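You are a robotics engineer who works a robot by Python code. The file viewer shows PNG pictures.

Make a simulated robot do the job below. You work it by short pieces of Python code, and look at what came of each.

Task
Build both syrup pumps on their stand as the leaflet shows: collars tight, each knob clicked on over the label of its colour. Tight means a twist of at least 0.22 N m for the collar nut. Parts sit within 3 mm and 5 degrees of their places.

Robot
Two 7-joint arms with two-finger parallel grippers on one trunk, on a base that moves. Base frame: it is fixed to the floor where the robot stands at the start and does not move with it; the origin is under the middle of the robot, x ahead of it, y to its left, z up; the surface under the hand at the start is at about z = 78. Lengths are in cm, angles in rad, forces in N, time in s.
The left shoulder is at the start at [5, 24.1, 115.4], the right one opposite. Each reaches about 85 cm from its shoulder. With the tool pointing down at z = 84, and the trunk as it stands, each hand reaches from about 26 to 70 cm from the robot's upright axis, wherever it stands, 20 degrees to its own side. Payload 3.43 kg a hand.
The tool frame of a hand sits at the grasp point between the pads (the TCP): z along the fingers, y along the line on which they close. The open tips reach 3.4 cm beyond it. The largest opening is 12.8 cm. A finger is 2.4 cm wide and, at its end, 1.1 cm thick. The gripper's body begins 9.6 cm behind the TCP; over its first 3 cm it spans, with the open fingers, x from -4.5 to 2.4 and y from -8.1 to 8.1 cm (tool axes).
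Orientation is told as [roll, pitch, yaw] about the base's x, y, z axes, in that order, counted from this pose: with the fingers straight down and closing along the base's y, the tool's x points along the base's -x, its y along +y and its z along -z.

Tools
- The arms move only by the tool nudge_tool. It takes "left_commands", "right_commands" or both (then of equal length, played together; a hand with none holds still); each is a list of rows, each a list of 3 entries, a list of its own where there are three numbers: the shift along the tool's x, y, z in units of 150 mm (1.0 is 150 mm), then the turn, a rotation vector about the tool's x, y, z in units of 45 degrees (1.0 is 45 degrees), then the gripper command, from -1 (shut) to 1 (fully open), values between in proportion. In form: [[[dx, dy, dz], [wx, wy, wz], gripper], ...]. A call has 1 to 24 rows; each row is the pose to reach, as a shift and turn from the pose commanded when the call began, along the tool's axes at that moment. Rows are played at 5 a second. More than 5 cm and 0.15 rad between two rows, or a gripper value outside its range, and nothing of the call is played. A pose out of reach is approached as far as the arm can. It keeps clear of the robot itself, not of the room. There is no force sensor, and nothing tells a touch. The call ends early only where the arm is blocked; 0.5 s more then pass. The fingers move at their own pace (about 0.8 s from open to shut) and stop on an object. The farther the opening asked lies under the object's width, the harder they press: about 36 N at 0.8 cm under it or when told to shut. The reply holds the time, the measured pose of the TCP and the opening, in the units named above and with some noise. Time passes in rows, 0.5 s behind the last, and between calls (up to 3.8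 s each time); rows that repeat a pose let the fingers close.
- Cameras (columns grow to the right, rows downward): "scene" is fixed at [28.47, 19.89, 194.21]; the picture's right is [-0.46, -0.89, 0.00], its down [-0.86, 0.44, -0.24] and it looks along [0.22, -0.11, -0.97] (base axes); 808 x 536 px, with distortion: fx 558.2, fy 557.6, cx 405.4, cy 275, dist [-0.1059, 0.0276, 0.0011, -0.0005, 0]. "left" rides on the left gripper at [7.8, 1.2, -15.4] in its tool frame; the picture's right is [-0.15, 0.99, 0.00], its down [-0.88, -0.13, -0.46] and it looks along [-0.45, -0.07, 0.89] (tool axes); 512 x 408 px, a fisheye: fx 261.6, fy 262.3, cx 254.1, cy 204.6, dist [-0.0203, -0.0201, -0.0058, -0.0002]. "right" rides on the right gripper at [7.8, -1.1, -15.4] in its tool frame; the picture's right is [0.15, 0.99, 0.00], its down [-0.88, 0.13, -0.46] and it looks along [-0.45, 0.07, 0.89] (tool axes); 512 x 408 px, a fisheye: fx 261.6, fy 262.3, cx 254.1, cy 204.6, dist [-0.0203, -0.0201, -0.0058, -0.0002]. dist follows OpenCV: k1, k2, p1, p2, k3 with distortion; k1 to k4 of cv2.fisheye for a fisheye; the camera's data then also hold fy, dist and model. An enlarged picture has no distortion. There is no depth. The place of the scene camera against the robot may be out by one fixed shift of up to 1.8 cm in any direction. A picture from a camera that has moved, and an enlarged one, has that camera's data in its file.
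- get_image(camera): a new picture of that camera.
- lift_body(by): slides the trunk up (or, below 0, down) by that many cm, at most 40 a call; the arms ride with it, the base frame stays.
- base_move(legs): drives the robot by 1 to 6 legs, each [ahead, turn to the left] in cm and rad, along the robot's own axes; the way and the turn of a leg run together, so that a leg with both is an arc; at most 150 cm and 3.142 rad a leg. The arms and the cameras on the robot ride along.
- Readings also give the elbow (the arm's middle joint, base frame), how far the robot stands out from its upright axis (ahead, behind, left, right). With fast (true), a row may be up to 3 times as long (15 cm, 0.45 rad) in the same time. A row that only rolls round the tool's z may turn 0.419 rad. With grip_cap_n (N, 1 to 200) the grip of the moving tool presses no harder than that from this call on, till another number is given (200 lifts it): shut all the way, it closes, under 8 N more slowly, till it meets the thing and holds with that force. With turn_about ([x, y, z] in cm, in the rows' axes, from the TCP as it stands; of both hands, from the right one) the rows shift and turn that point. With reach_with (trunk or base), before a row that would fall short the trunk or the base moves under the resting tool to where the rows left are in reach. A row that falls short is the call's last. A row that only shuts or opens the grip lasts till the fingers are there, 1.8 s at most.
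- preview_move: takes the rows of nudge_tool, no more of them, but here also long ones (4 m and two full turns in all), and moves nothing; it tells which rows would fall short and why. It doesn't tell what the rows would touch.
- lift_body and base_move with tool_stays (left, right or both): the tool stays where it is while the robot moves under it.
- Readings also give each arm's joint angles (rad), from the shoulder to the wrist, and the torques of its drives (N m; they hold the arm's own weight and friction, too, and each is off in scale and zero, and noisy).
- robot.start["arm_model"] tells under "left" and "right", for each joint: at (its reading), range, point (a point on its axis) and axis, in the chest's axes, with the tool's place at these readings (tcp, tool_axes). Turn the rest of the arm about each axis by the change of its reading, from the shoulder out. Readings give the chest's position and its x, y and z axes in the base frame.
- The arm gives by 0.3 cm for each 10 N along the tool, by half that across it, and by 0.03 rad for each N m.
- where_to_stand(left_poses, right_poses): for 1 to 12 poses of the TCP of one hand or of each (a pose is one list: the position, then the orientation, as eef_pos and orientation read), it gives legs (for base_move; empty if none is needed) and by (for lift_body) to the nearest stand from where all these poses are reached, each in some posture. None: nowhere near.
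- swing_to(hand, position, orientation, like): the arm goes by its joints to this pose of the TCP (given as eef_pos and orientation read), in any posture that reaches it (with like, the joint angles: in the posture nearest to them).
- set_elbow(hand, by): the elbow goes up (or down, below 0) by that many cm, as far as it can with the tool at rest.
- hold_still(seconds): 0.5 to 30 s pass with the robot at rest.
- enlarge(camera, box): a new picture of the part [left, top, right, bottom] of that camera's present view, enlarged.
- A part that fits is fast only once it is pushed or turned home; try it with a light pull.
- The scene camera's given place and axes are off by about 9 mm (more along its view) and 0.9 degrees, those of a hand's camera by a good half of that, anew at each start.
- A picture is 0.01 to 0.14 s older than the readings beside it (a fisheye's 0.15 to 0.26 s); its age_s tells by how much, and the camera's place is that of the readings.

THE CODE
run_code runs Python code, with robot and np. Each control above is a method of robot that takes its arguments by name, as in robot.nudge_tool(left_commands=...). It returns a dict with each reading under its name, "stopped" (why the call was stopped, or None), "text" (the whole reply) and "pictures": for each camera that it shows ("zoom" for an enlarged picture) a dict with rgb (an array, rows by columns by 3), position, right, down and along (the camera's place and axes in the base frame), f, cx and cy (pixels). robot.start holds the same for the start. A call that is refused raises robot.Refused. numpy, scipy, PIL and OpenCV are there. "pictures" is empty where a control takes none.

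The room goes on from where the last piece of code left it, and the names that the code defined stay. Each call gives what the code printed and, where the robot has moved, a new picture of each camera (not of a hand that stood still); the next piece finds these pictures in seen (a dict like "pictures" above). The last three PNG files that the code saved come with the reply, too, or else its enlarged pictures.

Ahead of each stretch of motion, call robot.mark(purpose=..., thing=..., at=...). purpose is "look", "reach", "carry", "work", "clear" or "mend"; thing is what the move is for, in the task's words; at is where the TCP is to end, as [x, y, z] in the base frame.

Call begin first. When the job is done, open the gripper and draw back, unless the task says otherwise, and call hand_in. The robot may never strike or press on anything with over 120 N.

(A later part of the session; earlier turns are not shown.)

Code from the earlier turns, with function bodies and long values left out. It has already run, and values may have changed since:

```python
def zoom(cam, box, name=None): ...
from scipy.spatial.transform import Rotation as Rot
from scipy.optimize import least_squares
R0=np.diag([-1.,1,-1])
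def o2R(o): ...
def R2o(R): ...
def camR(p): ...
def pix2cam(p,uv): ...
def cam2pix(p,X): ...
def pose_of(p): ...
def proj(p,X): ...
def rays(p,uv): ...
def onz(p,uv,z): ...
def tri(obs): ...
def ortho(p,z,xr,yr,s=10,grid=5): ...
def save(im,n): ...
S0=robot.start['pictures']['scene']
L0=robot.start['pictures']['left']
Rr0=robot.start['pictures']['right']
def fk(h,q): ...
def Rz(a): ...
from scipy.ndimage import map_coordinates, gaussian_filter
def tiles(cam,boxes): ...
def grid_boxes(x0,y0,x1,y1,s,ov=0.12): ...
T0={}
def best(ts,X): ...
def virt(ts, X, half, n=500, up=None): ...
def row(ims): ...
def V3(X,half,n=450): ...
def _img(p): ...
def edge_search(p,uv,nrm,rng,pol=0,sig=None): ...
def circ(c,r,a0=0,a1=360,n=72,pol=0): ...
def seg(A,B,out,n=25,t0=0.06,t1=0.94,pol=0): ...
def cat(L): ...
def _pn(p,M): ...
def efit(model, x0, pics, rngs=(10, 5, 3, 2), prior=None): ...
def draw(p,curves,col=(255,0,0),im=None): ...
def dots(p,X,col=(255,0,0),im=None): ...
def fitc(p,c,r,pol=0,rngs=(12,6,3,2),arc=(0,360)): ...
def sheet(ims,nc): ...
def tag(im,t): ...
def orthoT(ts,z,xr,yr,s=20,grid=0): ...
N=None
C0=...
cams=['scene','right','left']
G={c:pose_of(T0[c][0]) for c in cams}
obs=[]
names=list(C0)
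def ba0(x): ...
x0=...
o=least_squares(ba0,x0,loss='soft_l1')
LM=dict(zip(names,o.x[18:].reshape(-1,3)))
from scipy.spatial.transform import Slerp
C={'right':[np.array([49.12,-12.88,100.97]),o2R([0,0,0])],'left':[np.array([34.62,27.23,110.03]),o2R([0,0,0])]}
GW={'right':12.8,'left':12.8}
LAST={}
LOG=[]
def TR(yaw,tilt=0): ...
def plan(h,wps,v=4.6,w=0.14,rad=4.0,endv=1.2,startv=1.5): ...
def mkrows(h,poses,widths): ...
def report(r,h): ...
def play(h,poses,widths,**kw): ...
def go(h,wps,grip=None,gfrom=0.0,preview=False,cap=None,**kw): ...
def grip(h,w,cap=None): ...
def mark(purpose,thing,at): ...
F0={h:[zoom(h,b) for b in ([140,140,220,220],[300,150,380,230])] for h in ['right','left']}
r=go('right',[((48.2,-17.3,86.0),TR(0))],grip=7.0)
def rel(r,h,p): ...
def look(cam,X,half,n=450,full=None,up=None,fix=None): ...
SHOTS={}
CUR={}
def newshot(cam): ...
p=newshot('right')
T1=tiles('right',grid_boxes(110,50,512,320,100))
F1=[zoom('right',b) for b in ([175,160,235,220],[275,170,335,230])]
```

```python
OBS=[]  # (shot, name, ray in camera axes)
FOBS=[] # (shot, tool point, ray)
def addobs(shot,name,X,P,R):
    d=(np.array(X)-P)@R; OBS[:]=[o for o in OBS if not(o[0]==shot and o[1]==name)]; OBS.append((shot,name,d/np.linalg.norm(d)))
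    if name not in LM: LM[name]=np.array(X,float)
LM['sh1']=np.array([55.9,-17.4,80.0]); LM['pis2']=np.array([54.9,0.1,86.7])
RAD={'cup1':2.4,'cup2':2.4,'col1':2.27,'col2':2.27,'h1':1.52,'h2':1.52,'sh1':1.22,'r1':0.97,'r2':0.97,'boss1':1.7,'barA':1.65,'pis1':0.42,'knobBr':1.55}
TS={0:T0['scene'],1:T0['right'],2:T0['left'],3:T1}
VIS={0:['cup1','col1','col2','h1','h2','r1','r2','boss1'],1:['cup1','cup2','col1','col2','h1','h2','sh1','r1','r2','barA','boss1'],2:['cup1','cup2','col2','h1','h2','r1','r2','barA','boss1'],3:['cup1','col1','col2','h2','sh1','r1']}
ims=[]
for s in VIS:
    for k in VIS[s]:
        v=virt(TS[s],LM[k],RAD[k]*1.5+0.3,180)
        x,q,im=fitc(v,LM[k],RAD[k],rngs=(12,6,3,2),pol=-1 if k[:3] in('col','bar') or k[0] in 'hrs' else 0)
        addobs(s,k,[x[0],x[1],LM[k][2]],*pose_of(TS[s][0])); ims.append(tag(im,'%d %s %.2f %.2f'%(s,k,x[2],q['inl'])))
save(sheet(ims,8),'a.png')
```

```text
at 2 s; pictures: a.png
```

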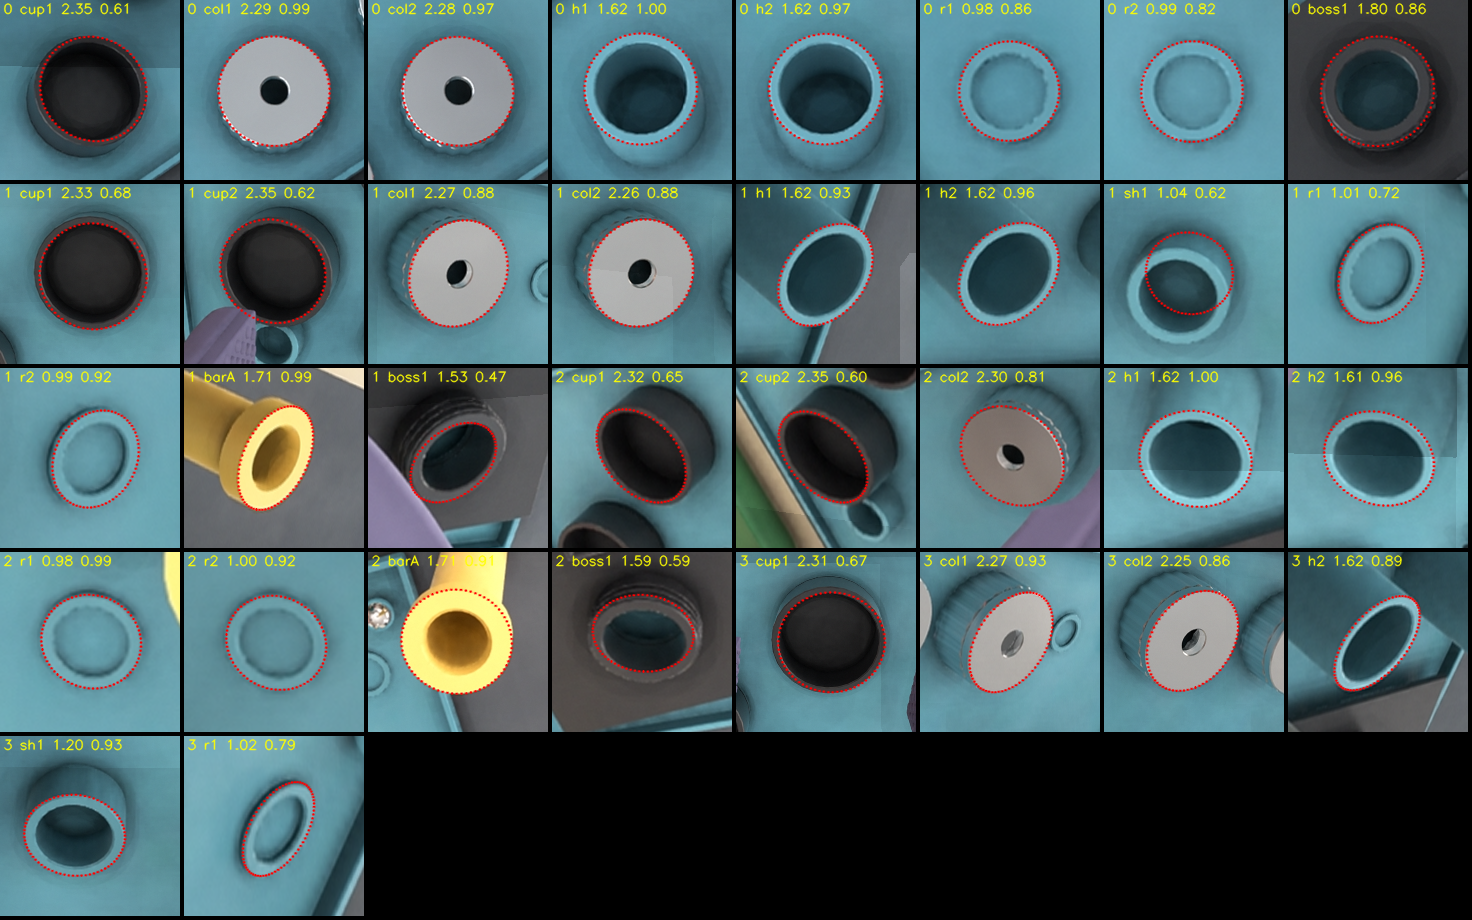

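```python
def coarse(p,curves,rng,step=1.0):
    uv,n,pol=_pn(p,cat(curves)); im=gaussian_filter(p['rgb'].astype(np.float32).mean(2),1.2)
    gy,gx=np.gradient(im); o=np.arange(-rng,rng+.1,step); O=np.stack(np.meshgrid(o,o),-1).reshape(-1,2)
    q=uv[None]+O[:,None]; g=map_coordinates(gx,[q[...,1],q[...,0]],order=1)*n[:,0]+map_coordinates(gy,[q[...,1],q[...,0]],order=1)*n[:,1]
    g=np.where(pol==0,abs(g),g*pol); sc=np.tanh(g/4).sum(1); return O[sc.argmax()]
RING={'cup':[(2.2,1)],'col':[(2.28,-1)],'h':[(1.62,-1),(1.3,1)],'sh':[(1.2,-1),(0.9,1)],'r':[(0.99,-1),(0.72,1)],'boss':[(1.28,1)],'barA':[(1.71,-1),(0.95,1)],'barB':[(1.71,-1),(0.95,1)]}
def fitring(v,c,spec,srch=0.8,arc=(0,360),free=True):
    c=np.array(c,float); z=c[2]; sc=v['f']/np.linalg.norm(c-pose_of(v)[0])
    m=lambda x,p:[circ((x[0],x[1],z),x[2+i],arc[0],arc[1],pol=s[1]) for i,s in enumerate(spec)]
    r0=[s[0] for s in spec]
    o=coarse(v,m([c[0],c[1]]+r0,v),srch*sc,max(1,srch*sc/25)); c=onz(v,proj(v,c)+o,z)[0]
    x,q=efit(m,[c[0],c[1]]+r0,[v],(4,3,2),prior=lambda y:(y[2:]-r0)*(10 if free else 3000)); return x,q,draw(v,m(x,v))
def spec_of(k): return RING[k.rstrip('0123456789')]
def addobs(shot,name,X,P,R,sig=0.025):
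    d=(np.array(X)-P)@R; OBS[:]=[o for o in OBS if not(o[0]==shot and o[1]==name)]; OBS.append((shot,name,d/np.linalg.norm(d),sig))
    if name not in LM: LM[name]=np.array(X,float)
OBS.clear()
for k,c,d in obs: OBS.append((cams.index(c),k,d,0.08))
ims=[]
for s in VIS:
    for k in VIS[s]:
        v=virt(TS[s],LM[k],RAD[k]*1.5+0.5,180)
        x,q,im=fitring(v,LM[k],spec_of(k))
        addobs(s,k,[x[0],x[1],LM[k][2]],*pose_of(TS[s][0])); ims.append(tag(im,'%d %s %s %.2f'%(s,k,x[2:].round(2),q['inl'])))
save(sheet(ims,8),'a.png')
for k,uv in {'trayNR':(1171,461),'trayNL':(57,582),'matNR':(1201,524),'pis1':(107,75),'pis2':(286,58),'knobBr':(329,595),'ballA':(73,535),'sprA':(897,570),'sock1':(51,73)}.items():
    addobs(3,k,[66-uv[1]/22,24-uv[0]/22,78],*pose_of(T1[0]),0.06)
addobs(0,'pis2',[80-355/15,66-1002/15,78],*G['scene'],0.08)
def fobs(h,p,uv,X): FOBS.append((h,np.array(X,float),pix2cam(p,uv)[0]))
FOBS.clear()
for p_,w,sg,n_,f_ in [(F0['right'][0],12.8,-1,(256,203),(256,356)),(F0['right'][1],12.8,1,(194,268),(151,400)),(F1[0],6.98,-1,(316,137),(305,338)),(F1[1],6.98,1,(216,151),(169,338))]:
    fobs('right',p_,n_,(1,sg*w/2,0)); fobs('right',p_,f_,(-1,sg*w/2,0))
for p_,w,sg,n_,f_ in [(F0['left'][0],12.8,-1,(248,294),(293,437)),(F0['left'][1],12.8,1,(204,106),(204,258))]:
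    fobs('left',p_,n_,(1,sg*w/2,0)); fobs('left',p_,f_,(-1,sg*w/2,0))
def nomHE(h):
    s=1 if h=='left' else -1
    M=np.array([[-0.145*s,0.9894,0],[-0.881,-0.129*s,-0.455],[-0.451,-0.066*s,0.890]]).T; u,_,vt=np.linalg.svd(M)
    return np.array([7.75,1.15*s,-15.4]),u@vt
HE={h:nomHE(h) for h in('left','right')}; SCN=[G['scene'][0].copy(),G['scene'][1].copy()]
def ex(w): return Rot.from_rotvec(w).as_matrix()
def BA(verbose=True):
    sh=sorted({o[0] for o in OBS if SHOTS[o[0]]['cam']!='scene'}); cnt={}
    for o in OBS: cnt[o[1]]=cnt.get(o[1],0)+1
    nm=[k for k in cnt if cnt[k]>1]; O=[o for o in OBS if cnt[o[1]]>1]; n0=21+6*len(sh)
    allsh=sorted({o[0] for o in O}|set(sh)); si=np.array([allsh.index(o[0]) for o in O]); li=np.array([nm.index(o[1]) for o in O]); D=np.array([o[2] for o in O]); sg=np.array([o[3] for o in O])
    def un(x):
        he={h:(nomHE(h)[0]+x[6*i:6*i+3],nomHE(h)[1]@ex(x[6*i+3:6*i+6])) for i,h in enumerate(('left','right'))}
        sc=(G['scene'][0]+x[12:15],G['scene'][1]@ex(x[15:18])); tc={}; ps={}
        for s in allsh:
            S=SHOTS[s]
            if S['cam']=='scene': ps[s]=sc; continue
            d=x[21+6*sh.index(s):27+6*sh.index(s)]; p=S['read'][0]+d[:3]; R=ex(d[3:])@S['read'][1]; tc[s]=(p,R)
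            ps[s]=(p+R@he[S['cam']][0],R@he[S['cam']][1])
        return he,sc,tc,ps
    def res(x,parts=False):
        he,sc,tc,ps=un(x); X=x[n0:].reshape(-1,3)
        r=[x[0:3]/0.4,x[3:6]/0.007,x[6:9]/0.4,x[9:12]/0.007,x[12:15]/1.5,x[15:18]/0.012,[(x[18]-1.2)/0.1,(x[19]-3.4)/0.04,x[20]/0.05]]
        d=x[21:n0].reshape(-1,6); r+=[(d[:,:3]/0.08).ravel(),(d[:,3:]/0.0015).ravel()]
        rf=[]
        for h,T,dd in FOBS:
            v=(np.array([T[0]*x[18],T[1]+np.sign(T[1])*x[20],x[19]])-he[h][0])@he[h][1]; rf.append((v-dd*(v@dd))/0.02)
        P=np.array([ps[s][0] for s in allsh])[si]; R=np.array([ps[s][1] for s in allsh])[si]
        v=np.einsum('ni,nij->nj',X[li]-P,R); e=v-D*(v*D).sum(1)[:,None]
        if parts: return np.linalg.norm(e,axis=1),np.linalg.norm(rf,axis=1)*0.02
        return np.concatenate([np.concatenate(r),np.ravel(rf),(e/sg[:,None]).ravel()])
    x0=np.r_[np.zeros(18),1.2,3.4,0,np.zeros(6*len(sh)),np.ravel([LM[k] for k in nm])]
    o=least_squares(res,x0,x_scale='jac'); o=least_squares(res,o.x,loss='soft_l1',f_scale=2,x_scale='jac'); x=o.x
    he,sc,tc,ps=un(x); HE.update(he); SCN[:]=sc
    for s in ps: SHOTS[s]['pose']=ps[s]
    for s in tc: SHOTS[s]['tcp']=tc[s]
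    for k,X in zip(nm,x[n0:].reshape(-1,3)): LM[k]=X
    e,ef=res(x,True); sd=np.sqrt(np.diag(np.linalg.inv(o.jac.T@o.jac)))
    if verbose:
        print('HE l',x[:6].round(4),'r',x[6:12].round(4),'sd',sd[6:12].round(4)); print('scene',x[12:18],'fing',x[18:21],'res',ef.round(2))
        for s in sh: print(s,SHOTS[s]['cam'],'true-read',x[21+6*sh.index(s):27+6*sh.index(s)].round(3),'true-cmd',(tc[s][0]-SHOTS[s]['cmd'][0]).round(2))
        print('worst',[(O[i][0],O[i][1],round(e[i],2)) for i in np.argsort(-e/sg)[:8]],'median',np.median(e))
BA()
print({k:LM[k].round(2).tolist() for k in LM})
```

```text
HE l [ 0.436 -0.182 -0.327 -0.003  0.004  0.003] r [ 0.949 -0.161 -0.467 -0.001 -0.001  0.002] sd [0.084 0.06  0.106 0.004 0.003 0.001]
scene [ 1.275 -0.289 -0.388 -0.007  0.01   0.008] fing [1.167 3.407 0.064] res [0.02 0.01 0.03 0.05 0.03 0.06 0.02 0.02 0.01 0.01 0.   0.01]
1 right true-read [ 0.043 -0.03  -0.036  0.    -0.     0.   ] true-cmd [ 0.    0.01 -0.02]
2 left true-read [-0.021  0.009 -0.001  0.    -0.     0.   ] true-cmd [0.02 0.02 0.02]
3 right true-read [-0.025  0.022  0.039 -0.    -0.    -0.   ] true-cmd [-0.1   0.03  0.03]
worst [(2, 'sock1', np.float64(0.09)), (0, 'sprA', np.float64(0.09)), (3, 'sprA', np.float64(0.07)), (0, 'sock1', np.float64(0.08)), (1, 'sprA', np.float64(0.07)), (0, 'bRFR', np.float64(0.07)), (1, 'matNR', np.float64(0.07)), (1, 'l1NR', np.float64(0.06))] median 0.02090043985883928
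{'trayFL': [69.51, 23.75, 78.9], 'trayNR': [44.0, -29.09, 79.06], 'trayNL': [38.8, 20.59, 78.92], 'trayFR': [74.77, -25.92, 78.84], 'plFR': [65.7, 33.03, 78.53], 'plNR': [46.09, 32.1, 78.58], 'plNL': [44.84, 58.89, 78.72], 'bRNR': [47.11, 34.05, 84.86], 'bRFR': [58.65, 34.61, 84.82], 'bRFL': [58.19, 44.08, 84.86], 'bRNL': [46.7, 43.61, 84.88], 'bLNL': [46.04, 57.17, 84.78], 'bLNR': [46.51, 47.59, 84.94], 'bLFR': [58.0, 48.16, 84.83], 'h1': [52.09, 17.91, 82.43], 'h2': [52.79, 11.46, 82.42], 'col1': [44.66, 7.57, 80.76], 'col2': [45.42, 0.62, 80.76], 'ballA': [40.84, 19.1, 79.42], 'knobBr': [38.24, 7.67, 79.64], 'cup1': [47.34, -17.28, 80.64], 'cup2': [52.73, -22.98, 80.64], 'barA': [38.74, 23.48, 90.23], 'boss1': [64.24, 18.08, 80.81], 'sock1': [59.48, 17.11, 81.11], 'l1NR': [58.27, 12.06, 79.33], 'l1NL': [56.32, 21.2, 79.49], 'pis1': [53.47, 4.95, 87.27], 'j1NL': [60.35, -4.46, 89.82], 'j1NR': [61.12, -13.25, 89.86], 'matNR': [41.3, -31.01, 77.88], 'knobBl': [65.33, -23.38, 79.78], 'sprA': [39.21, -17.09, 82.62], 'r1': [43.54, 18.0, 78.66], 'r2': [44.02, 13.55, 78.65], 'ringR': [62.09, 39.52, 79.09], 'sh1': [55.94, -17.86, 79.74], 'pis2': [54.03, -0.01, 87.16]}
at 2 s; pictures: a.png
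```

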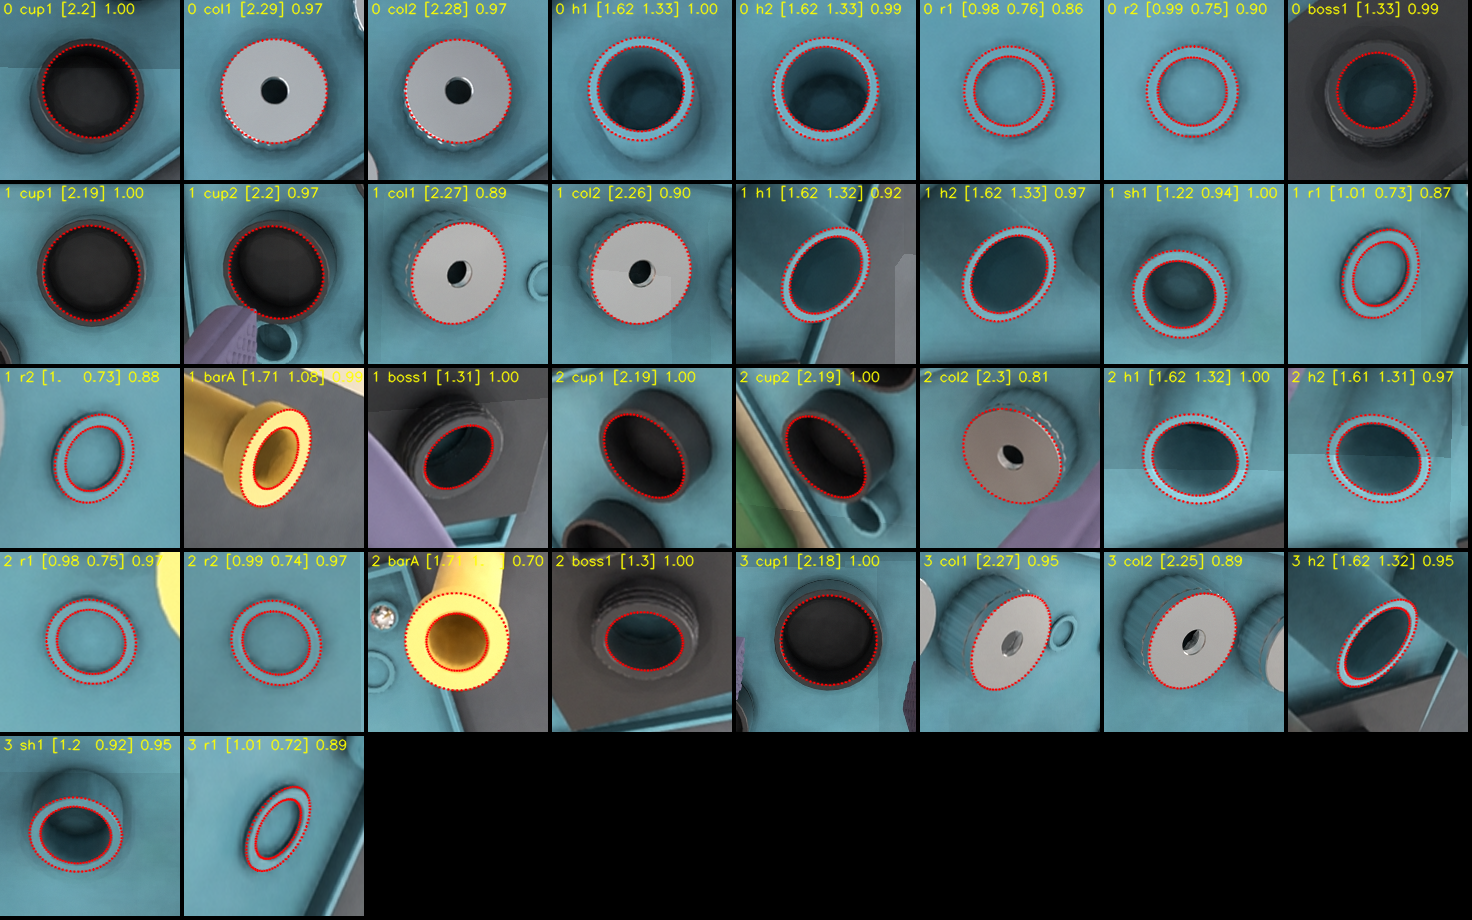

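```python
def prev_from(st,name,wps,h='right'):
    B=Rz(st[2]); o=np.array([st[0],st[1],0])
    poses=[(np.array([47,-17,103.]),TR(0),0)]+[(B.T@(np.array(p)-o),B.T@R,0) for p,R in wps]
    r=robot.preview_move(**{h+'_commands':mkrows(h,poses,[7]*len(poses))}); print(name,':',r['text'][:420])
st=(9,22.5,0.5)
prev_from(st,'ringL',[((61.4,53,100),TR(0.05)),((61.4,53,83),TR(0.05))])
prev_from(st,'bayL',[((52,52.6,108),TR(0.05)),((52,52.6,90),TR(0.05))])
prev_from(st,'spoutL',[((56.5,52.6,108),TR(0.05)),((56.5,52.6,98),TR(0.05))])
prev_from(st,'jar2',[((80.5,-14,103),TR(0)),((80.5,-14,90),TR(0))])
prev_from(st,'sprB',[((86.5,-25,100),TR(-0.45,0.5)),((86.5,-25,84),TR(-0.45,0.5))])
prev_from(st,'barA',[((38.7,23.5,106),TR(0.3)),((38.7,23.5,92.5),TR(0.3))])
prev_from(st,'ballA',[((40.8,19.1,100),TR(0.3)),((40.8,19.1,82.5),TR(0.3))])
prev_from(st,'col1',[((44.7,7.6,100),TR(0.1)),((44.7,7.6,82.5),TR(0.1))])
prev_from(st,'knob',[((38.2,7.7,100),TR(0.1)),((38.2,7.7,82),TR(0.1))])
prev_from(st,'sprA',[((39.2,-17,100),TR(0.1)),((39.2,-17,84),TR(0.1))])
```

```text
ringL : right hand would fall short: row 2, 3 (row 2: the arm is stretched; short by 1.0 cm and 0.017 rad; no clear posture reaches the last pose from here; it does with the base 10.0 cm ahead and 0.0 to the left; it does with the tool turned by [0.087, -0.244, 0.0] rad about the base axes; with reach_with the robot looks for a place from which the rows are in reach)
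bayL : every row is in reach
spoutL : every row is in reach
jar2 : every row is in reach
sprB : every row is in reach
barA : every row is in reach
ballA : right hand would fall short: row 3 (row 3: joint 4 at its end (1 is at the shoulder); short by 13.2 cm and 0.0 rad; another posture of the arm reaches the last pose; with reach_with the robot looks for a place from which the rows are in reach)
col1 : right hand would fall short: row 2, 3 (row 2: joint 4 at its end (1 is at the shoulder); short by 1.2 cm and 0.017 rad; the last pose is in reach with the trunk moved by 5.0 cm; with reach_with the robot looks for a place from which the rows are in reach)
knob : right hand would fall short: row 2, 3 (row 2: joint 4 at its end (1 is at the shoulder); short by 7.7 cm and 0.087 rad; the last pose is in reach with the trunk moved by -30.0 cm; with reach_with the robot looks for a place from which the rows are in reach)
sprA : right hand would fall short: row 3 (row 3: joint 2, 6 at its end (1 is at the shoulder); short by 12.8 cm and 0.0 rad; another posture of the arm reaches the last pose; with reach_with the robot looks for a place from which the rows are in reach)
at 2 s; pictures: scene
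```

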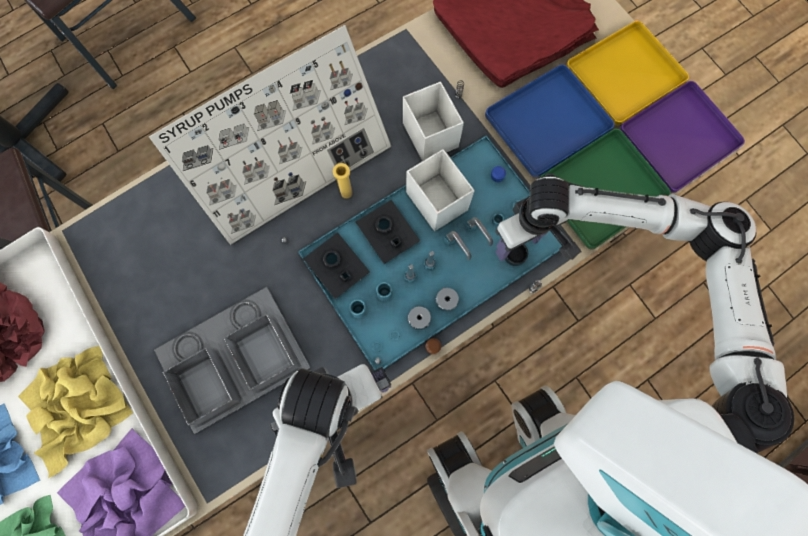

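```python
st=(9,28,0.33)
bayR=((52.6,39,104),TR(0.05)); bayL=((52,52.6,104),TR(0.05))
def cyc(name,X,R,zt=100,then=bayL):
    prev_from(st,name,[bayR,((X[0],X[1],zt),R),(X,R),((X[0],X[1],zt),R),then])
prev_from(st,'ringL',[((61.4,53,100),TR(0.05,0.3)),((61.4,53,83),TR(0.05,0.3))])
prev_from(st,'bayL',[((52,52.6,108),TR(0.05)),((52,52.6,90),TR(0.05))])
prev_from(st,'spoutL',[((56.5,52.6,104),TR(0.05)),((56.5,52.6,98),TR(0.05))])
cyc('cup2',(52.7,-23,82.7),TR(-0.3,0.3))
cyc('jar2',(80.5,-14,90),TR(0,0.25),103)
cyc('sprB',(86.5,-25,84),TR(-0.45,0.65),98)
cyc('barA',(38.7,23.5,92.5),TR(0.3),104)
cyc('ballA',(40.8,19.1,82.3),TR(0.3),98)
cyc('col1',(44.7,7.6,82.5),TR(0.1),98)
cyc('knob',(38.2,7.7,82),TR(0.1,-0.35),98)
cyc('sprA',(39.2,-17,84),TR(-0.5),98)
cyc('blue',(65.3,-23.4,82),TR(-0.3),98)
cyc('barB',(76.5,8.5,92.5),TR(0),104)
```

```text
ringL : every row is in reach
bayL : every row is in reach
spoutL : every row is in reach
cup2 : every row is in reach
jar2 : every row is in reach
sprB : every row is in reach
barA : every row is in reach
ballA : every row is in reach
col1 : every row is in reach
knob : every row is in reach
sprA : every row is in reach
blue : every row is in reach
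barB : every row is in reach
at 2 s; pictures: scene
```

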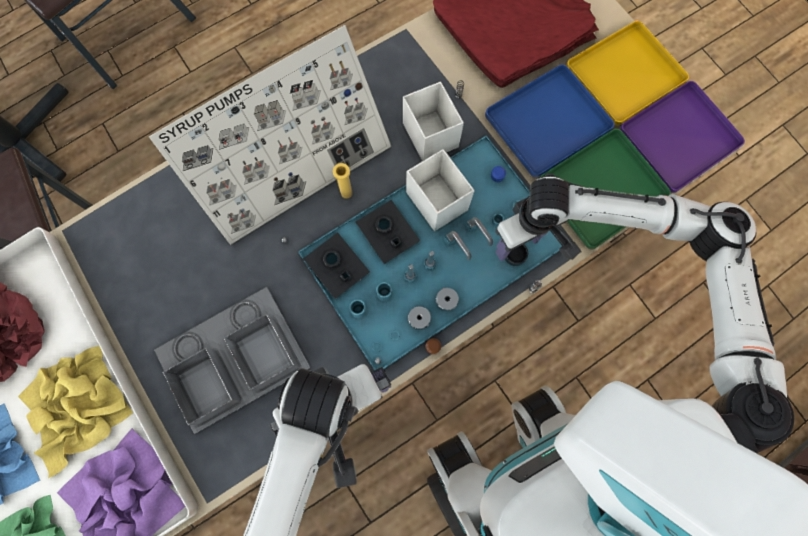

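```python
def setpose(p):
    S=SHOTS[p['shot']]
    if S['cam']=='scene': P,R=SCN
    elif 'pose' in S: P,R=S['pose']
    else:
        t,Q=S['read']; he=HE[S['cam']]; P,R=t+Q@he[0],Q@he[1]
    p['P'],p['R']=P,R; return p
def shot(cam): return setpose(newshot(cam))
for s,ts in TS.items():
    for t in ts: t['shot']=s; setpose(t)
for s,p_ in enumerate([S0,Rr0,L0]): p_['shot']=s; setpose(p_)
print('bin',tri([(S0,(190,516)),(L0,(433,96))]))
mark('reach','drip cup',[47.35,-17.3,82.7])
go('right',[((47.4,-17.3,84.8),TR(0)),((47.4,-17.3,82.7),TR(0))])
grip('right',0,cap=20)
shot('right'); v=look('right',LM['cup1'],4.5,500); save(v['rgb'],'a.png')
x,q,im=fitring(v,LM['cup1'],RING['cup']); print(x,q)
```

```text
bin (array([30.63 , 66.098, 78.712]), [0.037, 0.037])
t 2.5 right [ 47.52 -17.27  82.69] err [ 0.12  0.03 -0.01] [-0.003  0.    -0.001] w 6.96 stop None 
  q [1.222, 0.651, -1.389, 1.669, 1.292, -1.567, 0.995] tau [12.3, 0.44, 7.89, 2.28, -0.09, 0.03, 0.08] elb [29.19, -41.44, 107.24] chest z 115.57
t 4.1 right [ 47.51 -17.27  82.71] err [0.11 0.03 0.01] [-0.003  0.    -0.001] w 4.89 stop None 
  q [1.222, 0.651, -1.389, 1.669, 1.292, -1.567, 0.995] tau [12.26, 0.51, 7.96, 2.07, -0.11, -0.01, 0.02] elb [29.19, -41.44, 107.24] chest z 115.57
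[ 47.535 -17.295   2.19 ] {'inl': 0.96, 'rms': 0.34, 'n': 73}
at 4 s; pictures: scene, right, a.png
```

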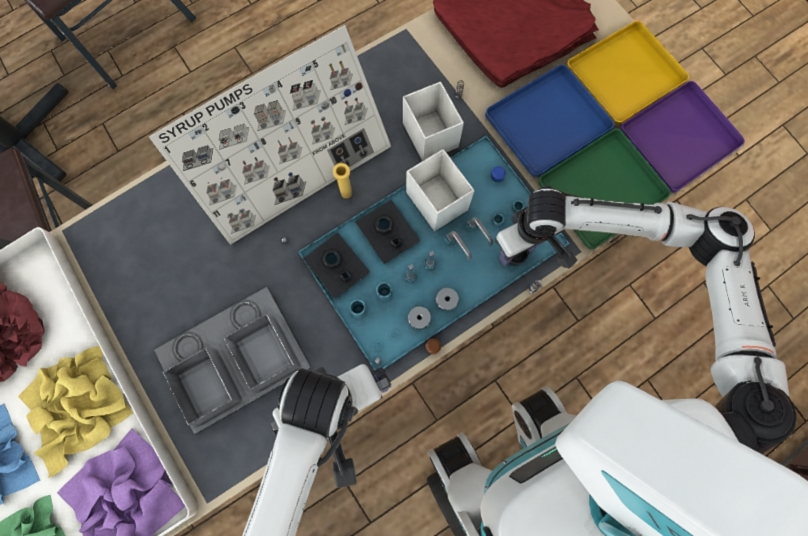

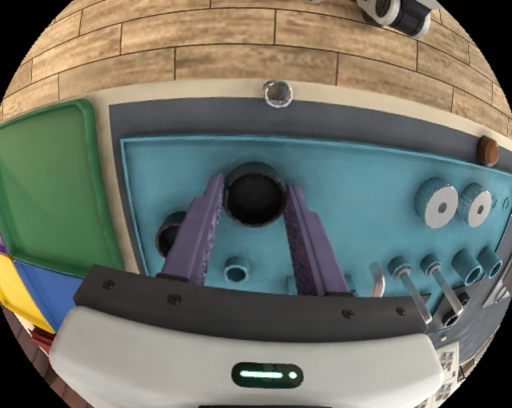

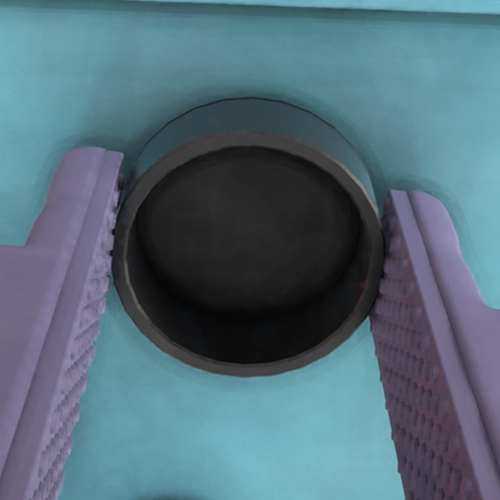

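```python
def observe(cam,names,half=None,n=180,srch=0.8,minl=0.7,fn='lm.png'):
    p=CUR[cam]; ims=[]
    for k in names:
        sp=spec_of(k); v=look(cam,LM[k],sp[0][0]*1.4+0.7,n)
        try: x,q,im=fitring(v,LM[k],sp,srch)
        except Exception as e: print(k,'fail',e); continue
        ok=q['inl']>=minl and abs(x[2]-sp[0][0])<0.06+0.03*sp[0][0]
        if ok: addobs(p['shot'],k,[x[0],x[1],LM[k][2]],*pose_of(p))
        ims.append(tag(im,'%s %s %.2f%s'%(k,x[2:].round(2),q['inl'],'' if ok else ' NO')))
    if fn: save(sheet(ims,8),fn)
    return ims
observe('right',['col1','col2','sh1','h2','cup1'])
BA()
hold={}
def inhand(X,h='right',s=None):
    S=SHOTS[CUR[h]['shot']]; t,Q=S.get('tcp',S['read']); return (np.array(X)-t)@Q
hold['cup']=inhand(LM['cup1']); print('cup top in tool',hold['cup'])
mark('carry','drip cup',[47.4,-17.3,100])
go('right',[((47.4,-17.3,100),TR(0))],endv=2.5)
```

```text
HE l [ 0.472 -0.182 -0.312 -0.005  0.004  0.003] r [ 0.992 -0.158 -0.45  -0.003 -0.001  0.001] sd [0.08  0.057 0.105 0.003 0.003 0.001]
scene [ 1.136 -0.311 -0.407 -0.005  0.009  0.008] fing [1.168 3.407 0.065] res [0.02 0.01 0.03 0.05 0.03 0.06 0.02 0.02 0.01 0.01 0.   0.01]
1 right true-read [ 0.067 -0.027 -0.018  0.    -0.     0.   ] true-cmd [0.03 0.01 0.  ]
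2 left true-read [-0.014  0.001 -0.003  0.    -0.     0.   ] true-cmd [0.03 0.01 0.02]
3 right true-read [ 0.031  0.027  0.064 -0.    -0.    -0.   ] true-cmd [-0.04  0.04  0.05]
4 right true-read [-0.094  0.    -0.039 -0.    -0.     0.   ] true-cmd [ 0.02  0.03 -0.03]
worst [(2, 'sock1', np.float64(0.09)), (0, 'sprA', np.float64(0.09)), (3, 'sprA', np.float64(0.07)), (0, 'sock1', np.float64(0.08)), (1, 'sprA', np.float64(0.07)), (0, 'bRFR', np.float64(0.07)), (1, 'matNR', np.float64(0.06)), (1, 'l1NR', np.float64(0.06))] median 0.018024796764938768
cup top in tool [ 0.021 -0.007  1.997]
t 5.6 right [ 47.46 -17.27  99.89] err [ 0.06  0.03 -0.11] [-0.003  0.    -0.001] w 4.89 stop None 
  q [1.602, 0.651, -1.361, 1.681, 1.62, -1.799, 1.04] tau [11.68, -0.48, 8.18, 0.31, -0.1, -0.03, 0.09] elb [30.9, -41.08, 116.94] chest z 115.57
at 6 s; pictures: scene, right, lm.png
```

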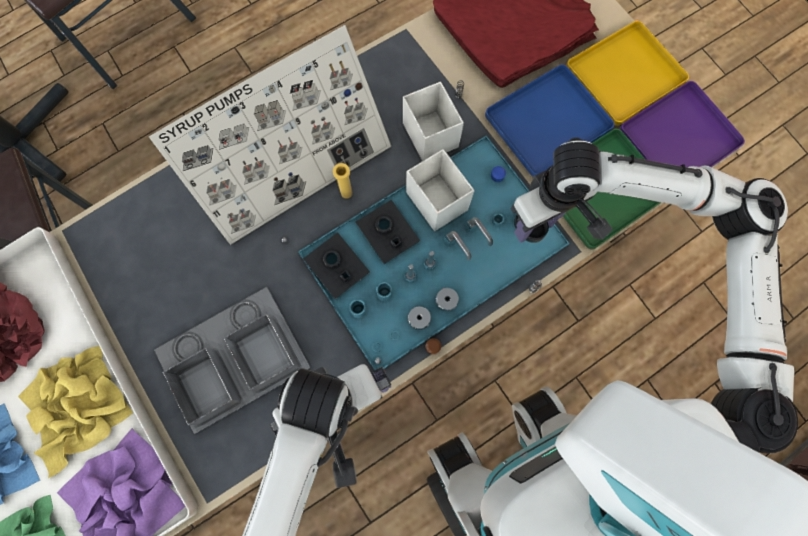

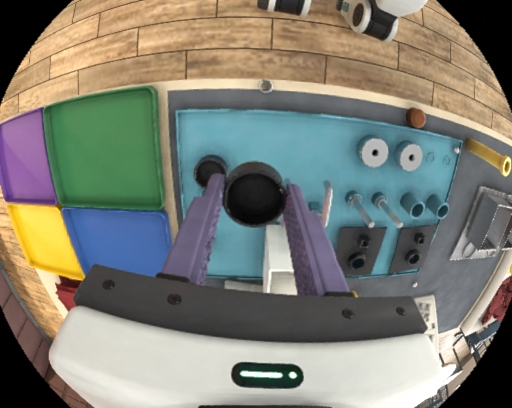

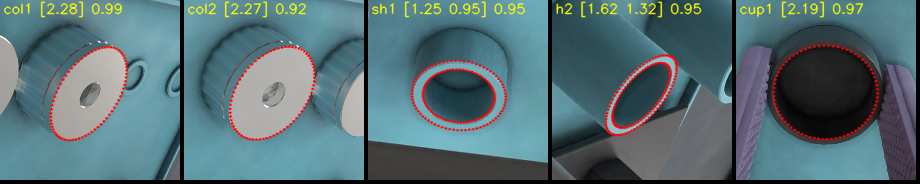

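```python
C_old={h:[C[h][0].copy(),C[h][1].copy()] for h in C}
mark('carry','drip cup',[59.4,27.0,100])
r=robot.base_move(legs=[[0,1.26],[29.4,0],[0,-0.93]])
print(r['text']); LAST.update(r); LOG.append({k:v for k,v in r.items() if k!='pictures'})
```

```text
time: 13.2
left_eef_pos: [32.25, 65.57, 109.92]
left_orientation: [0.001, 0.0, 0.342]
left_grip_width: 12.82
left_joint angles: [-0.262, 2.276, 0.621, 2.063, -0.852, 1.468, -2.372]
left_joint torques: [7.01, 4.78, 4.12, -3.37, 0.01, -0.05, 0.08]
left_elbow: [4.38, 76.38, 135.23]
right_eef_pos: [59.18, 28.08, 99.98]
right_orientation: [-0.004, -0.001, 0.34]
right_grip_width: 4.89
right_joint angles: [1.599, 0.651, -1.358, 1.684, 1.616, -1.799, 1.044]
right_joint torques: [12.66, -0.35, 8.06, 0.31, -0.11, -0.04, 0.07]
right_elbow: [51.9, -0.25, 116.74]
trunk travel left (down, up): [-32.7, 7.4]
robot x, y, heading: [8.71, 28.41, 0.344]
stands out: [52.0, 28.0, 54.4, 48.0]
chest position: [8.84, 28.36, 115.65]
chest axes: [[0.9419, 0.3358, 0.0], [-0.3358, 0.9419, -0.0003], [-0.0001, 0.0003, 1.0]]
at 13 s; pictures: scene, right, left
```

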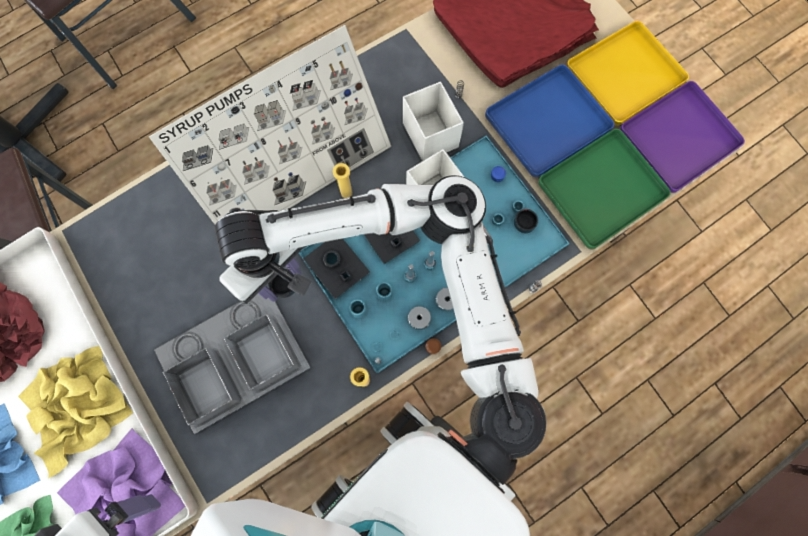

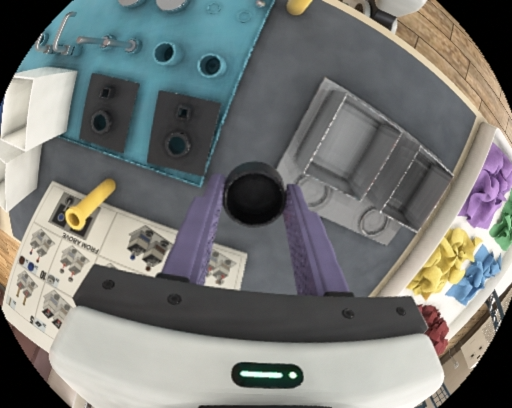

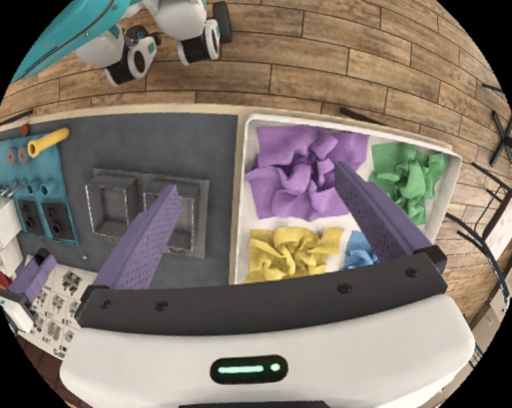

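```python
B=Rz(0.3425); b0=np.array([8.76,28.38,0])
for h in C: C[h]=[b0+B@C_old[h][0],B@C_old[h][1]]
print(C)
STAND=1
for s in SHOTS: SHOTS[s].setdefault('stand',0)
shot('right'); shot('left'); shot('scene')
LM['ringL']=np.array([61.4,53.0,79.1]); LM['boss2']=np.array([66.0,4.9,80.8]); LM['barB']=np.array([77.2,8.8,90.2])
va=[look('right',LM['ringR'],4.5,400),look('right',LM['ringL'],4.5,400),look('scene',LM['ringL'],4.5,400)]
save(row([v['rgb'] for v in va]),'a.png')
vb=[look('right',(52.6,39,82),9,600),look('left',(52.6,39,82),9,600)]
save(row([v['rgb'] for v in vb]),'b.png')
ims=observe('right',['h1','h2','boss1','boss2','r1','r2','barB'],fn=None)+observe('scene',['barA','barB','cup2','sh1'],fn=None)+observe('left',['barA','h1','h2','col1','col2','boss1'],fn=None)
save(sheet(ims,8),'c.png')
```

```text
{'right': [array([ 59.217,  28.004, 100.   ]), array([[-0.942, -0.336,  0.   ],
       [-0.336,  0.942,  0.   ],
       [ 0.   ,  0.   , -1.   ]])], 'left': [array([ 32.224,  65.655, 110.03 ]), array([[-0.942, -0.336,  0.   ],
       [-0.336,  0.942,  0.   ],
       [ 0.   ,  0.   , -1.   ]])]}
at 13 s; pictures: a.png, b.png, c.png
```

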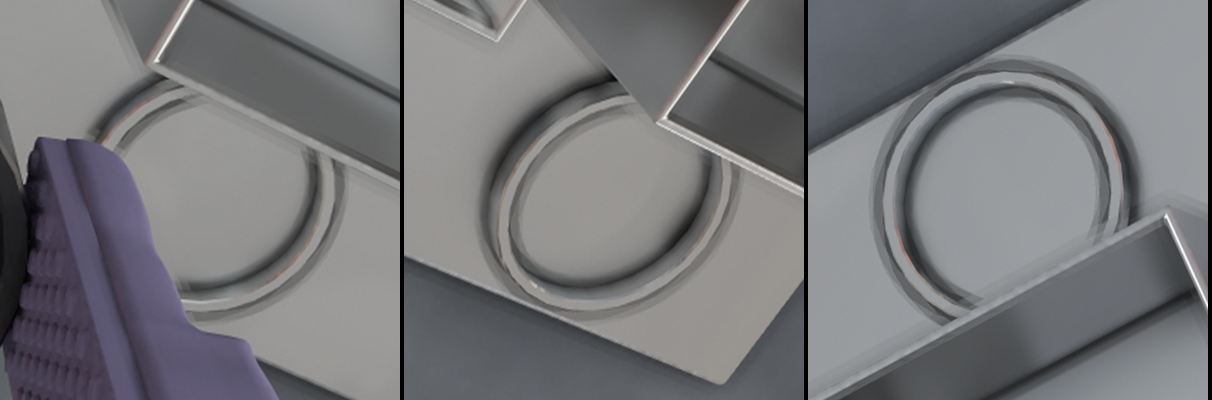

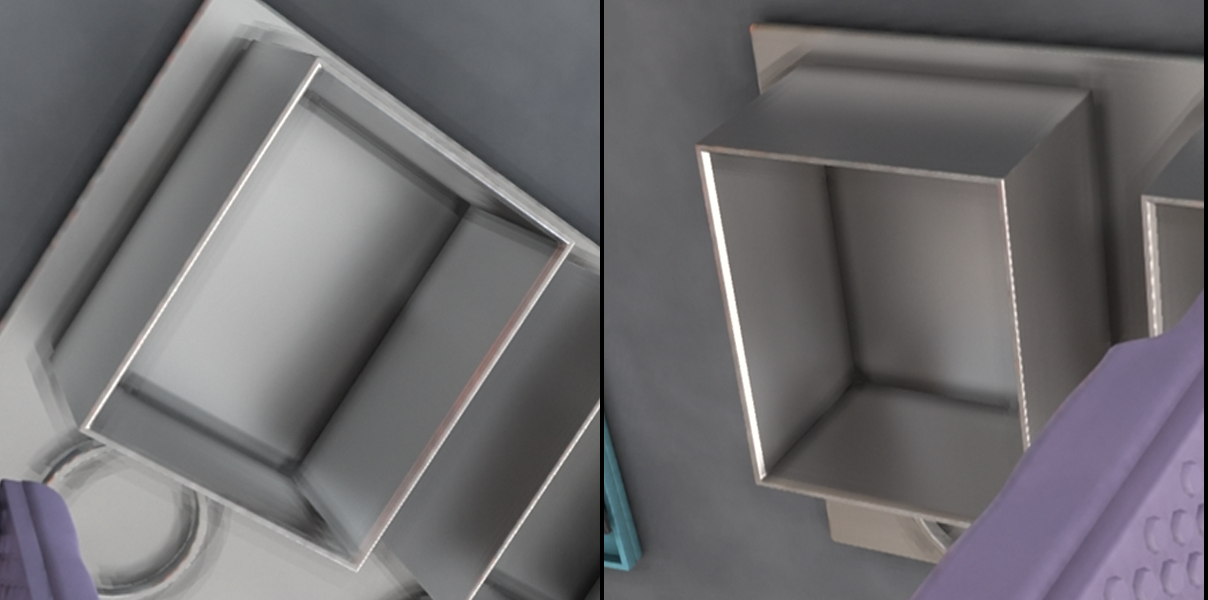

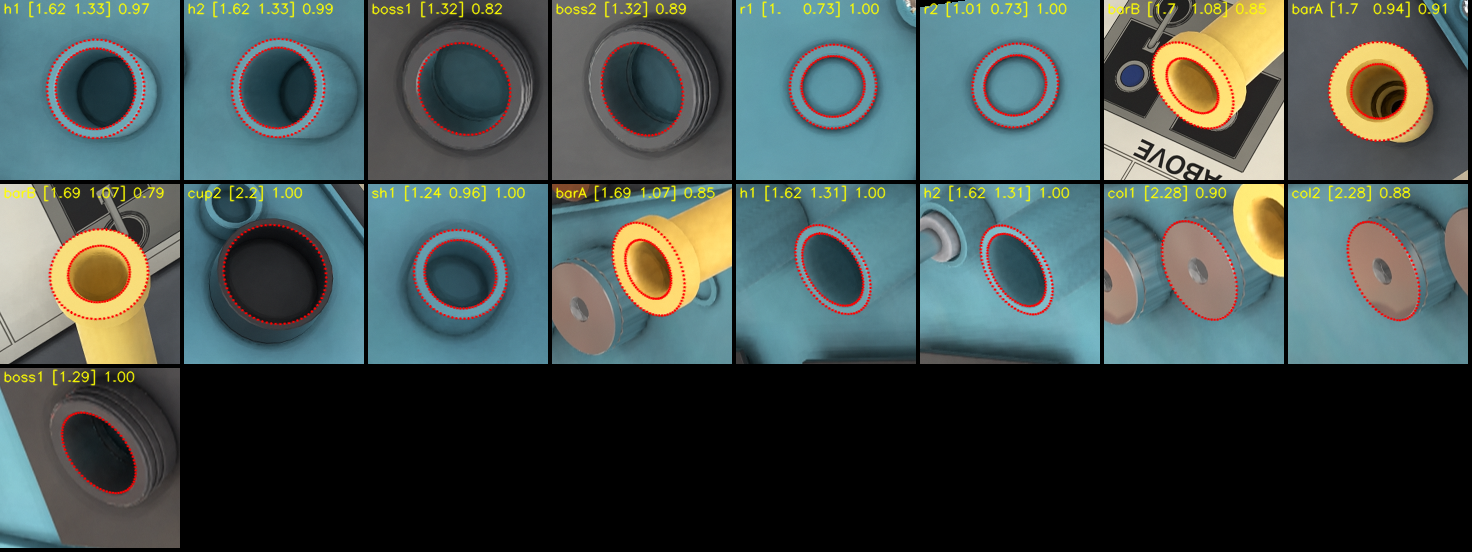

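```python
def click(v,name,uv,sig=0.04,z=None):
    P,d=rays(v,uv); X=P+d[0]*(np.linalg.norm(LM[name]-P) if name in LM else (z-P[2])/d[0,2])
    p=[c for c in CUR.values() if c['shot']==v['shot']]
    Rc=v['R']@v['Rrel'].T
    addobs(v['shot'],name,X,P,Rc,sig)
for n_,uv in {'oRNR':(319,58),'oRFR':(82,429),'oRFL':(357,571),'oRNL':(574,243)}.items(): click(vb[0],n_,uv,z=84.85)
for n_,uv in {'oRNR':(93,147),'oRNL':(401,178),'oRFR':(152,483)}.items(): click(vb[1],n_,uv,z=84.85)
OFF={}
def BA(verbose=True,last=6):
    for s in SHOTS: SHOTS[s].setdefault('stand',STAND)
    sh=sorted({o[0] for o in OBS if SHOTS[o[0]]['cam']!='scene'}); cnt={}
    for o in OBS: cnt[o[1]]=cnt.get(o[1],0)+1
    gk=sorted({(SHOTS[s]['cam'],SHOTS[s]['stand']) for s in sh}); gi=np.array([gk.index((SHOTS[s]['cam'],SHOTS[s]['stand'])) for s in sh])
    nm=[k for k in cnt if cnt[k]>1]; O=[o for o in OBS if cnt[o[1]]>1]; ns=len(sh); n1=21+6*ns; n0=n1+4*len(gk)
    si=np.array([sh.index(o[0]) if o[0] in sh else ns for o in O]); li=np.array([nm.index(o[1]) for o in O]); D=np.array([o[2] for o in O]); sg=np.array([o[3] for o in O])
    RP=np.array([SHOTS[s]['read'][0] for s in sh]); RR=np.array([SHOTS[s]['read'][1] for s in sh]); CP=np.array([SHOTS[s]['cmd'][0] for s in sh]); hi=np.array([SHOTS[s]['cam']=='right' for s in sh]).astype(int)
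    cs=np.array([SHOTS[s].get('csig',0.04) for s in sh])[:,None]
    NH=[nomHE('left'),nomHE('right')]
    def un(x):
        hp=np.array([NH[i][0]+x[6*i:6*i+3] for i in(0,1)]); hR=np.array([NH[i][1]@ex(x[6*i+3:6*i+6]) for i in(0,1)])
        d=x[21:n1].reshape(-1,6); tp=RP+d[:,:3]; tR=ex(d[:,3:])@RR
        P=np.r_[tp+np.einsum('nij,nj->ni',tR,hp[hi]),[G['scene'][0]+x[12:15]]]; R=np.r_[tR@hR[hi],[G['scene'][1]@ex(x[15:18])]]
        return hp,hR,tp,tR,P,R
    def res(x,parts=False):
        hp,hR,tp,tR,P,R=un(x); X=x[n0:].reshape(-1,3)
        r=[x[0:3]/0.5,x[3:6]/0.007,x[6:9]/0.5,x[9:12]/0.007,x[12:15]/1.5,x[15:18]/0.012,[(x[18]-1.2)/0.1,(x[19]-3.4)/0.04,x[20]/0.05]]
        d=x[21:n1].reshape(-1,6); g=x[n1:n0].reshape(-1,4); gg=g[gi]
        cp=CP+gg[:,:3]+gg[:,3:4]*np.c_[-(CP[:,1]-28),CP[:,0]-55,0*CP[:,0]]
        r+=[(d[:,:3]/0.1).ravel(),(d[:,3:]/0.0012).ravel(),((tp-cp)/cs).ravel(),(g/[0.2,0.2,0.1,0.002]).ravel()]
        rf=[]
        for h,T,dd in FOBS:
            i=int(h=='right'); v=(np.array([T[0]*x[18],T[1]+np.sign(T[1])*x[20],x[19]])-hp[i])@hR[i]; rf.append((v-dd*(v@dd))/0.025)
        v=np.einsum('ni,nij->nj',X[li]-P[si],R[si]); e=v-D*(v*D).sum(1)[:,None]
        if parts: return np.linalg.norm(e,axis=1),np.linalg.norm(rf,axis=1)*0.025
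        return np.concatenate([np.concatenate(r),np.ravel(rf),(e/sg[:,None]).ravel()])
    x0=np.r_[np.zeros(18),1.2,3.4,0,np.zeros(n0-21),np.ravel([LM[k] for k in nm])]
    o=least_squares(res,x0,x_scale='jac',max_nfev=8); o=least_squares(res,o.x,loss='soft_l1',f_scale=2,x_scale='jac',max_nfev=20); x=o.x
    hp,hR,tp,tR,P,R=un(x); HE.update(left=(hp[0],hR[0]),right=(hp[1],hR[1])); SCN[:]=[P[-1],R[-1]]
    for i,s in enumerate(sh): SHOTS[s]['pose']=(P[i],R[i]); SHOTS[s]['tcp']=(tp[i],tR[i])
    for k,X in zip(nm,x[n0:].reshape(-1,3)): LM[k]=X
    for k,g in zip(gk,x[n1:n0].reshape(-1,4)): OFF[k]=g
    for c in CUR: setpose(CUR[c])
    e,ef=res(x,True); sd=np.sqrt(np.diag(np.linalg.inv(o.jac.T@o.jac)))
    if verbose:
        print('HE l',x[:6].round(4),'r',x[6:12].round(4),'sd',sd[6:9].round(3),'fing',x[18:21]); print('off',{k:v.round(3).tolist() for k,v in OFF.items() if k[1]==STAND})
        for s in sh[-last:]: print(' ',s,SHOTS[s]['cam'],'true-read',x[21+6*sh.index(s):27+6*sh.index(s)].round(3),'true-cmd',(SHOTS[s]['tcp'][0]-SHOTS[s]['cmd'][0]).round(2))
        print('worst',[(O[i][0],O[i][1],float(round(e[i],2))) for i in np.argsort(-e/sg)[:6]],'median %.3f'%np.median(e))
def reposed(v):
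    S=SHOTS[v['shot']]; P,R=SCN if S['cam']=='scene' else S['pose']; v['P']=P; v['R']=R@v['Rrel']; return v
BA()
print({k:LM[k].round(2).tolist() for k in ['oRNR','oRFR','oRFL','oRNL','boss1','boss2','barA','barB','cup2','bRNR','bLNR']})
for v in va: reposed(v)
ims=[]
for v,k,arc in [(va[0],'ringR',(-40,110)),(va[1],'ringL',(-170,110)),(va[2],'ringL',(-115,115))]:
    x,q,im=fitring(v,LM[k],[(2.6,1),(2.9,-1)],0.4,arc); print(k,x,q); ims.append(im)
save(row(ims),'a.png')
```

```text
HE l [ 0.501 -0.168 -0.303 -0.007  0.004  0.003] r [ 1.033 -0.157 -0.408 -0.005 -0.002  0.001] sd [0.07  0.04  0.114] fing [1.169 3.404 0.061]
off {('left', 1): [0.05, -0.095, -0.011, 0.0], ('right', 1): [0.024, 0.003, -0.068, 0.0]}
  1 right true-read [ 0.037 -0.012  0.005  0.     0.     0.001] true-cmd [-0.    0.03  0.03]
  2 left true-read [-0.091  0.069 -0.022  0.001 -0.     0.001] true-cmd [-0.05  0.08 -0.  ]
  3 right true-read [0.041 0.029 0.059 0.    0.    0.   ] true-cmd [-0.03  0.04  0.05]
  4 right true-read [-0.098 -0.002 -0.016 -0.001 -0.    -0.   ] true-cmd [ 0.01  0.03 -0.01]
  5 right true-read [ 0.062 -0.074 -0.058  0.    -0.001 -0.001] true-cmd [ 0.02  0.   -0.08]
  6 left true-read [ 0.025 -0.014  0.098 -0.    -0.    -0.   ] true-cmd [ 0.05 -0.1  -0.01]
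worst [(3, 'sprA', 0.07), (2, 'sock1', 0.09), (0, 'sprA', 0.09), (0, 'sock1', 0.08), (1, 'sprA', 0.08), (1, 'matNR', 0.07)] median 0.017
{'oRNR': [47.14, 34.09, 84.83], 'oRFR': [58.71, 34.65, 84.88], 'oRFL': [58.18, 44.38, 84.85], 'oRNL': [46.64, 43.78, 84.72], 'boss1': [64.31, 18.16, 80.84], 'boss2': [66.0, 4.9, 80.8], 'barA': [38.73, 23.53, 90.17], 'barB': [77.13, 8.62, 90.17], 'cup2': [52.82, -22.98, 80.65], 'bRNR': [47.13, 34.12, 84.83], 'bLNR': [46.51, 47.68, 84.9]}
ringR [62.13  39.719  2.586  2.814] {'inl': 0.78, 'rms': 0.35, 'n': 103}
ringL [61.46  53.279  2.628  2.848] {'inl': 0.81, 'rms': 0.28, 'n': 136}
ringL [61.469 53.221  2.596  2.886] {'inl': 0.89, 'rms': 0.4, 'n': 146}
at 13 s; pictures: a.png
```

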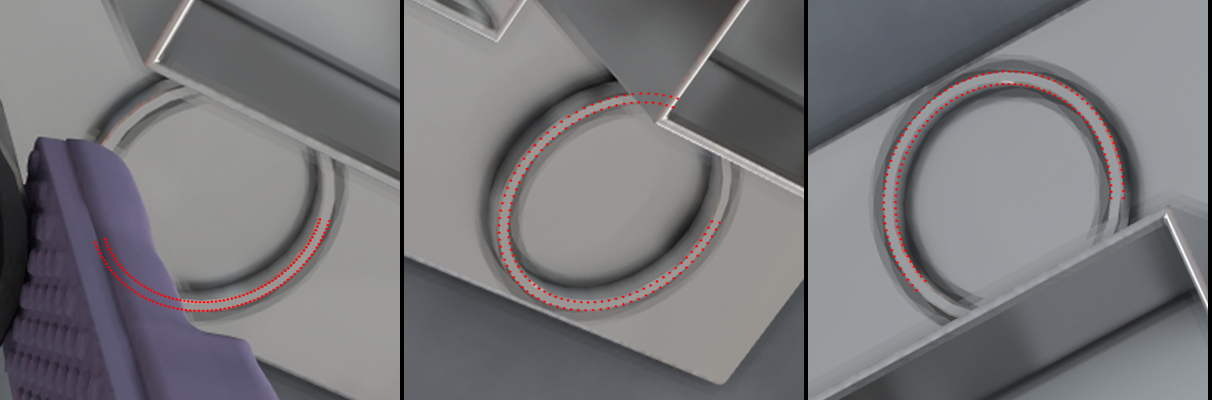

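```python
for s,ts in TS.items():
    for t in ts: setpose(t)
def basefit(v,c,r,z0,span=70,pol=0):
    P=pose_of(v)[0]; a=np.degrees(np.arctan2(P[1]-c[1],P[0]-c[0]))
    m=lambda x,p:[circ((c[0],c[1],x[0]),r,a-span,a+span,40,pol)]
    x,q=efit(m,[z0],[v],(8,4,2)); return x,q,draw(v,m(x,v))
ims=[]
for s,k,r_ in [(2,'cup1',2.48),(2,'cup2',2.48),(3,'cup1',2.48),(3,'col2',2.32),(2,'h1',1.62),(3,'h2',1.62)]:
    v=virt(TS[s],LM[k]-[0,0,1.5],4,300); x,q,im=basefit(v,LM[k],r_,78.3); print(s,k,LM[k].round(2),x,q); ims.append(im)
save(sheet(ims,3),'a.png')
v1=look('right',(65.6,33.1,78.3),1.5,300); v2=look('right',(46.1,32.2,78.3),1.5,300); v3=look('left',(46.1,32.2,78.3),1.5,300); v4=look('right',(64.4,60,78.3),2,300)
save(row([v['rgb'] for v in (v1,v2,v3,v4)]),'b.png')
```

```text
2 cup1 [ 47.43 -17.28  80.62] [78.657] {'inl': 0.82, 'rms': 0.56, 'n': 40}
2 cup2 [ 52.82 -22.98  80.65] [78.643] {'inl': 0.68, 'rms': 0.52, 'n': 40}
3 cup1 [ 47.43 -17.28  80.62] [78.786] {'inl': 0.85, 'rms': 0.4, 'n': 40}
3 col2 [45.49  0.65 80.73] [78.383] {'inl': 0.72, 'rms': 0.55, 'n': 40}
2 h1 [52.14 17.97 82.42] [78.333] {'inl': 0.35, 'rms': 0.49, 'n': 40}
3 h2 [52.85 11.5  82.42] [78.474] {'inl': 0.97, 'rms': 0.33, 'n': 40}
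at 13 s; pictures: a.png, b.png
```

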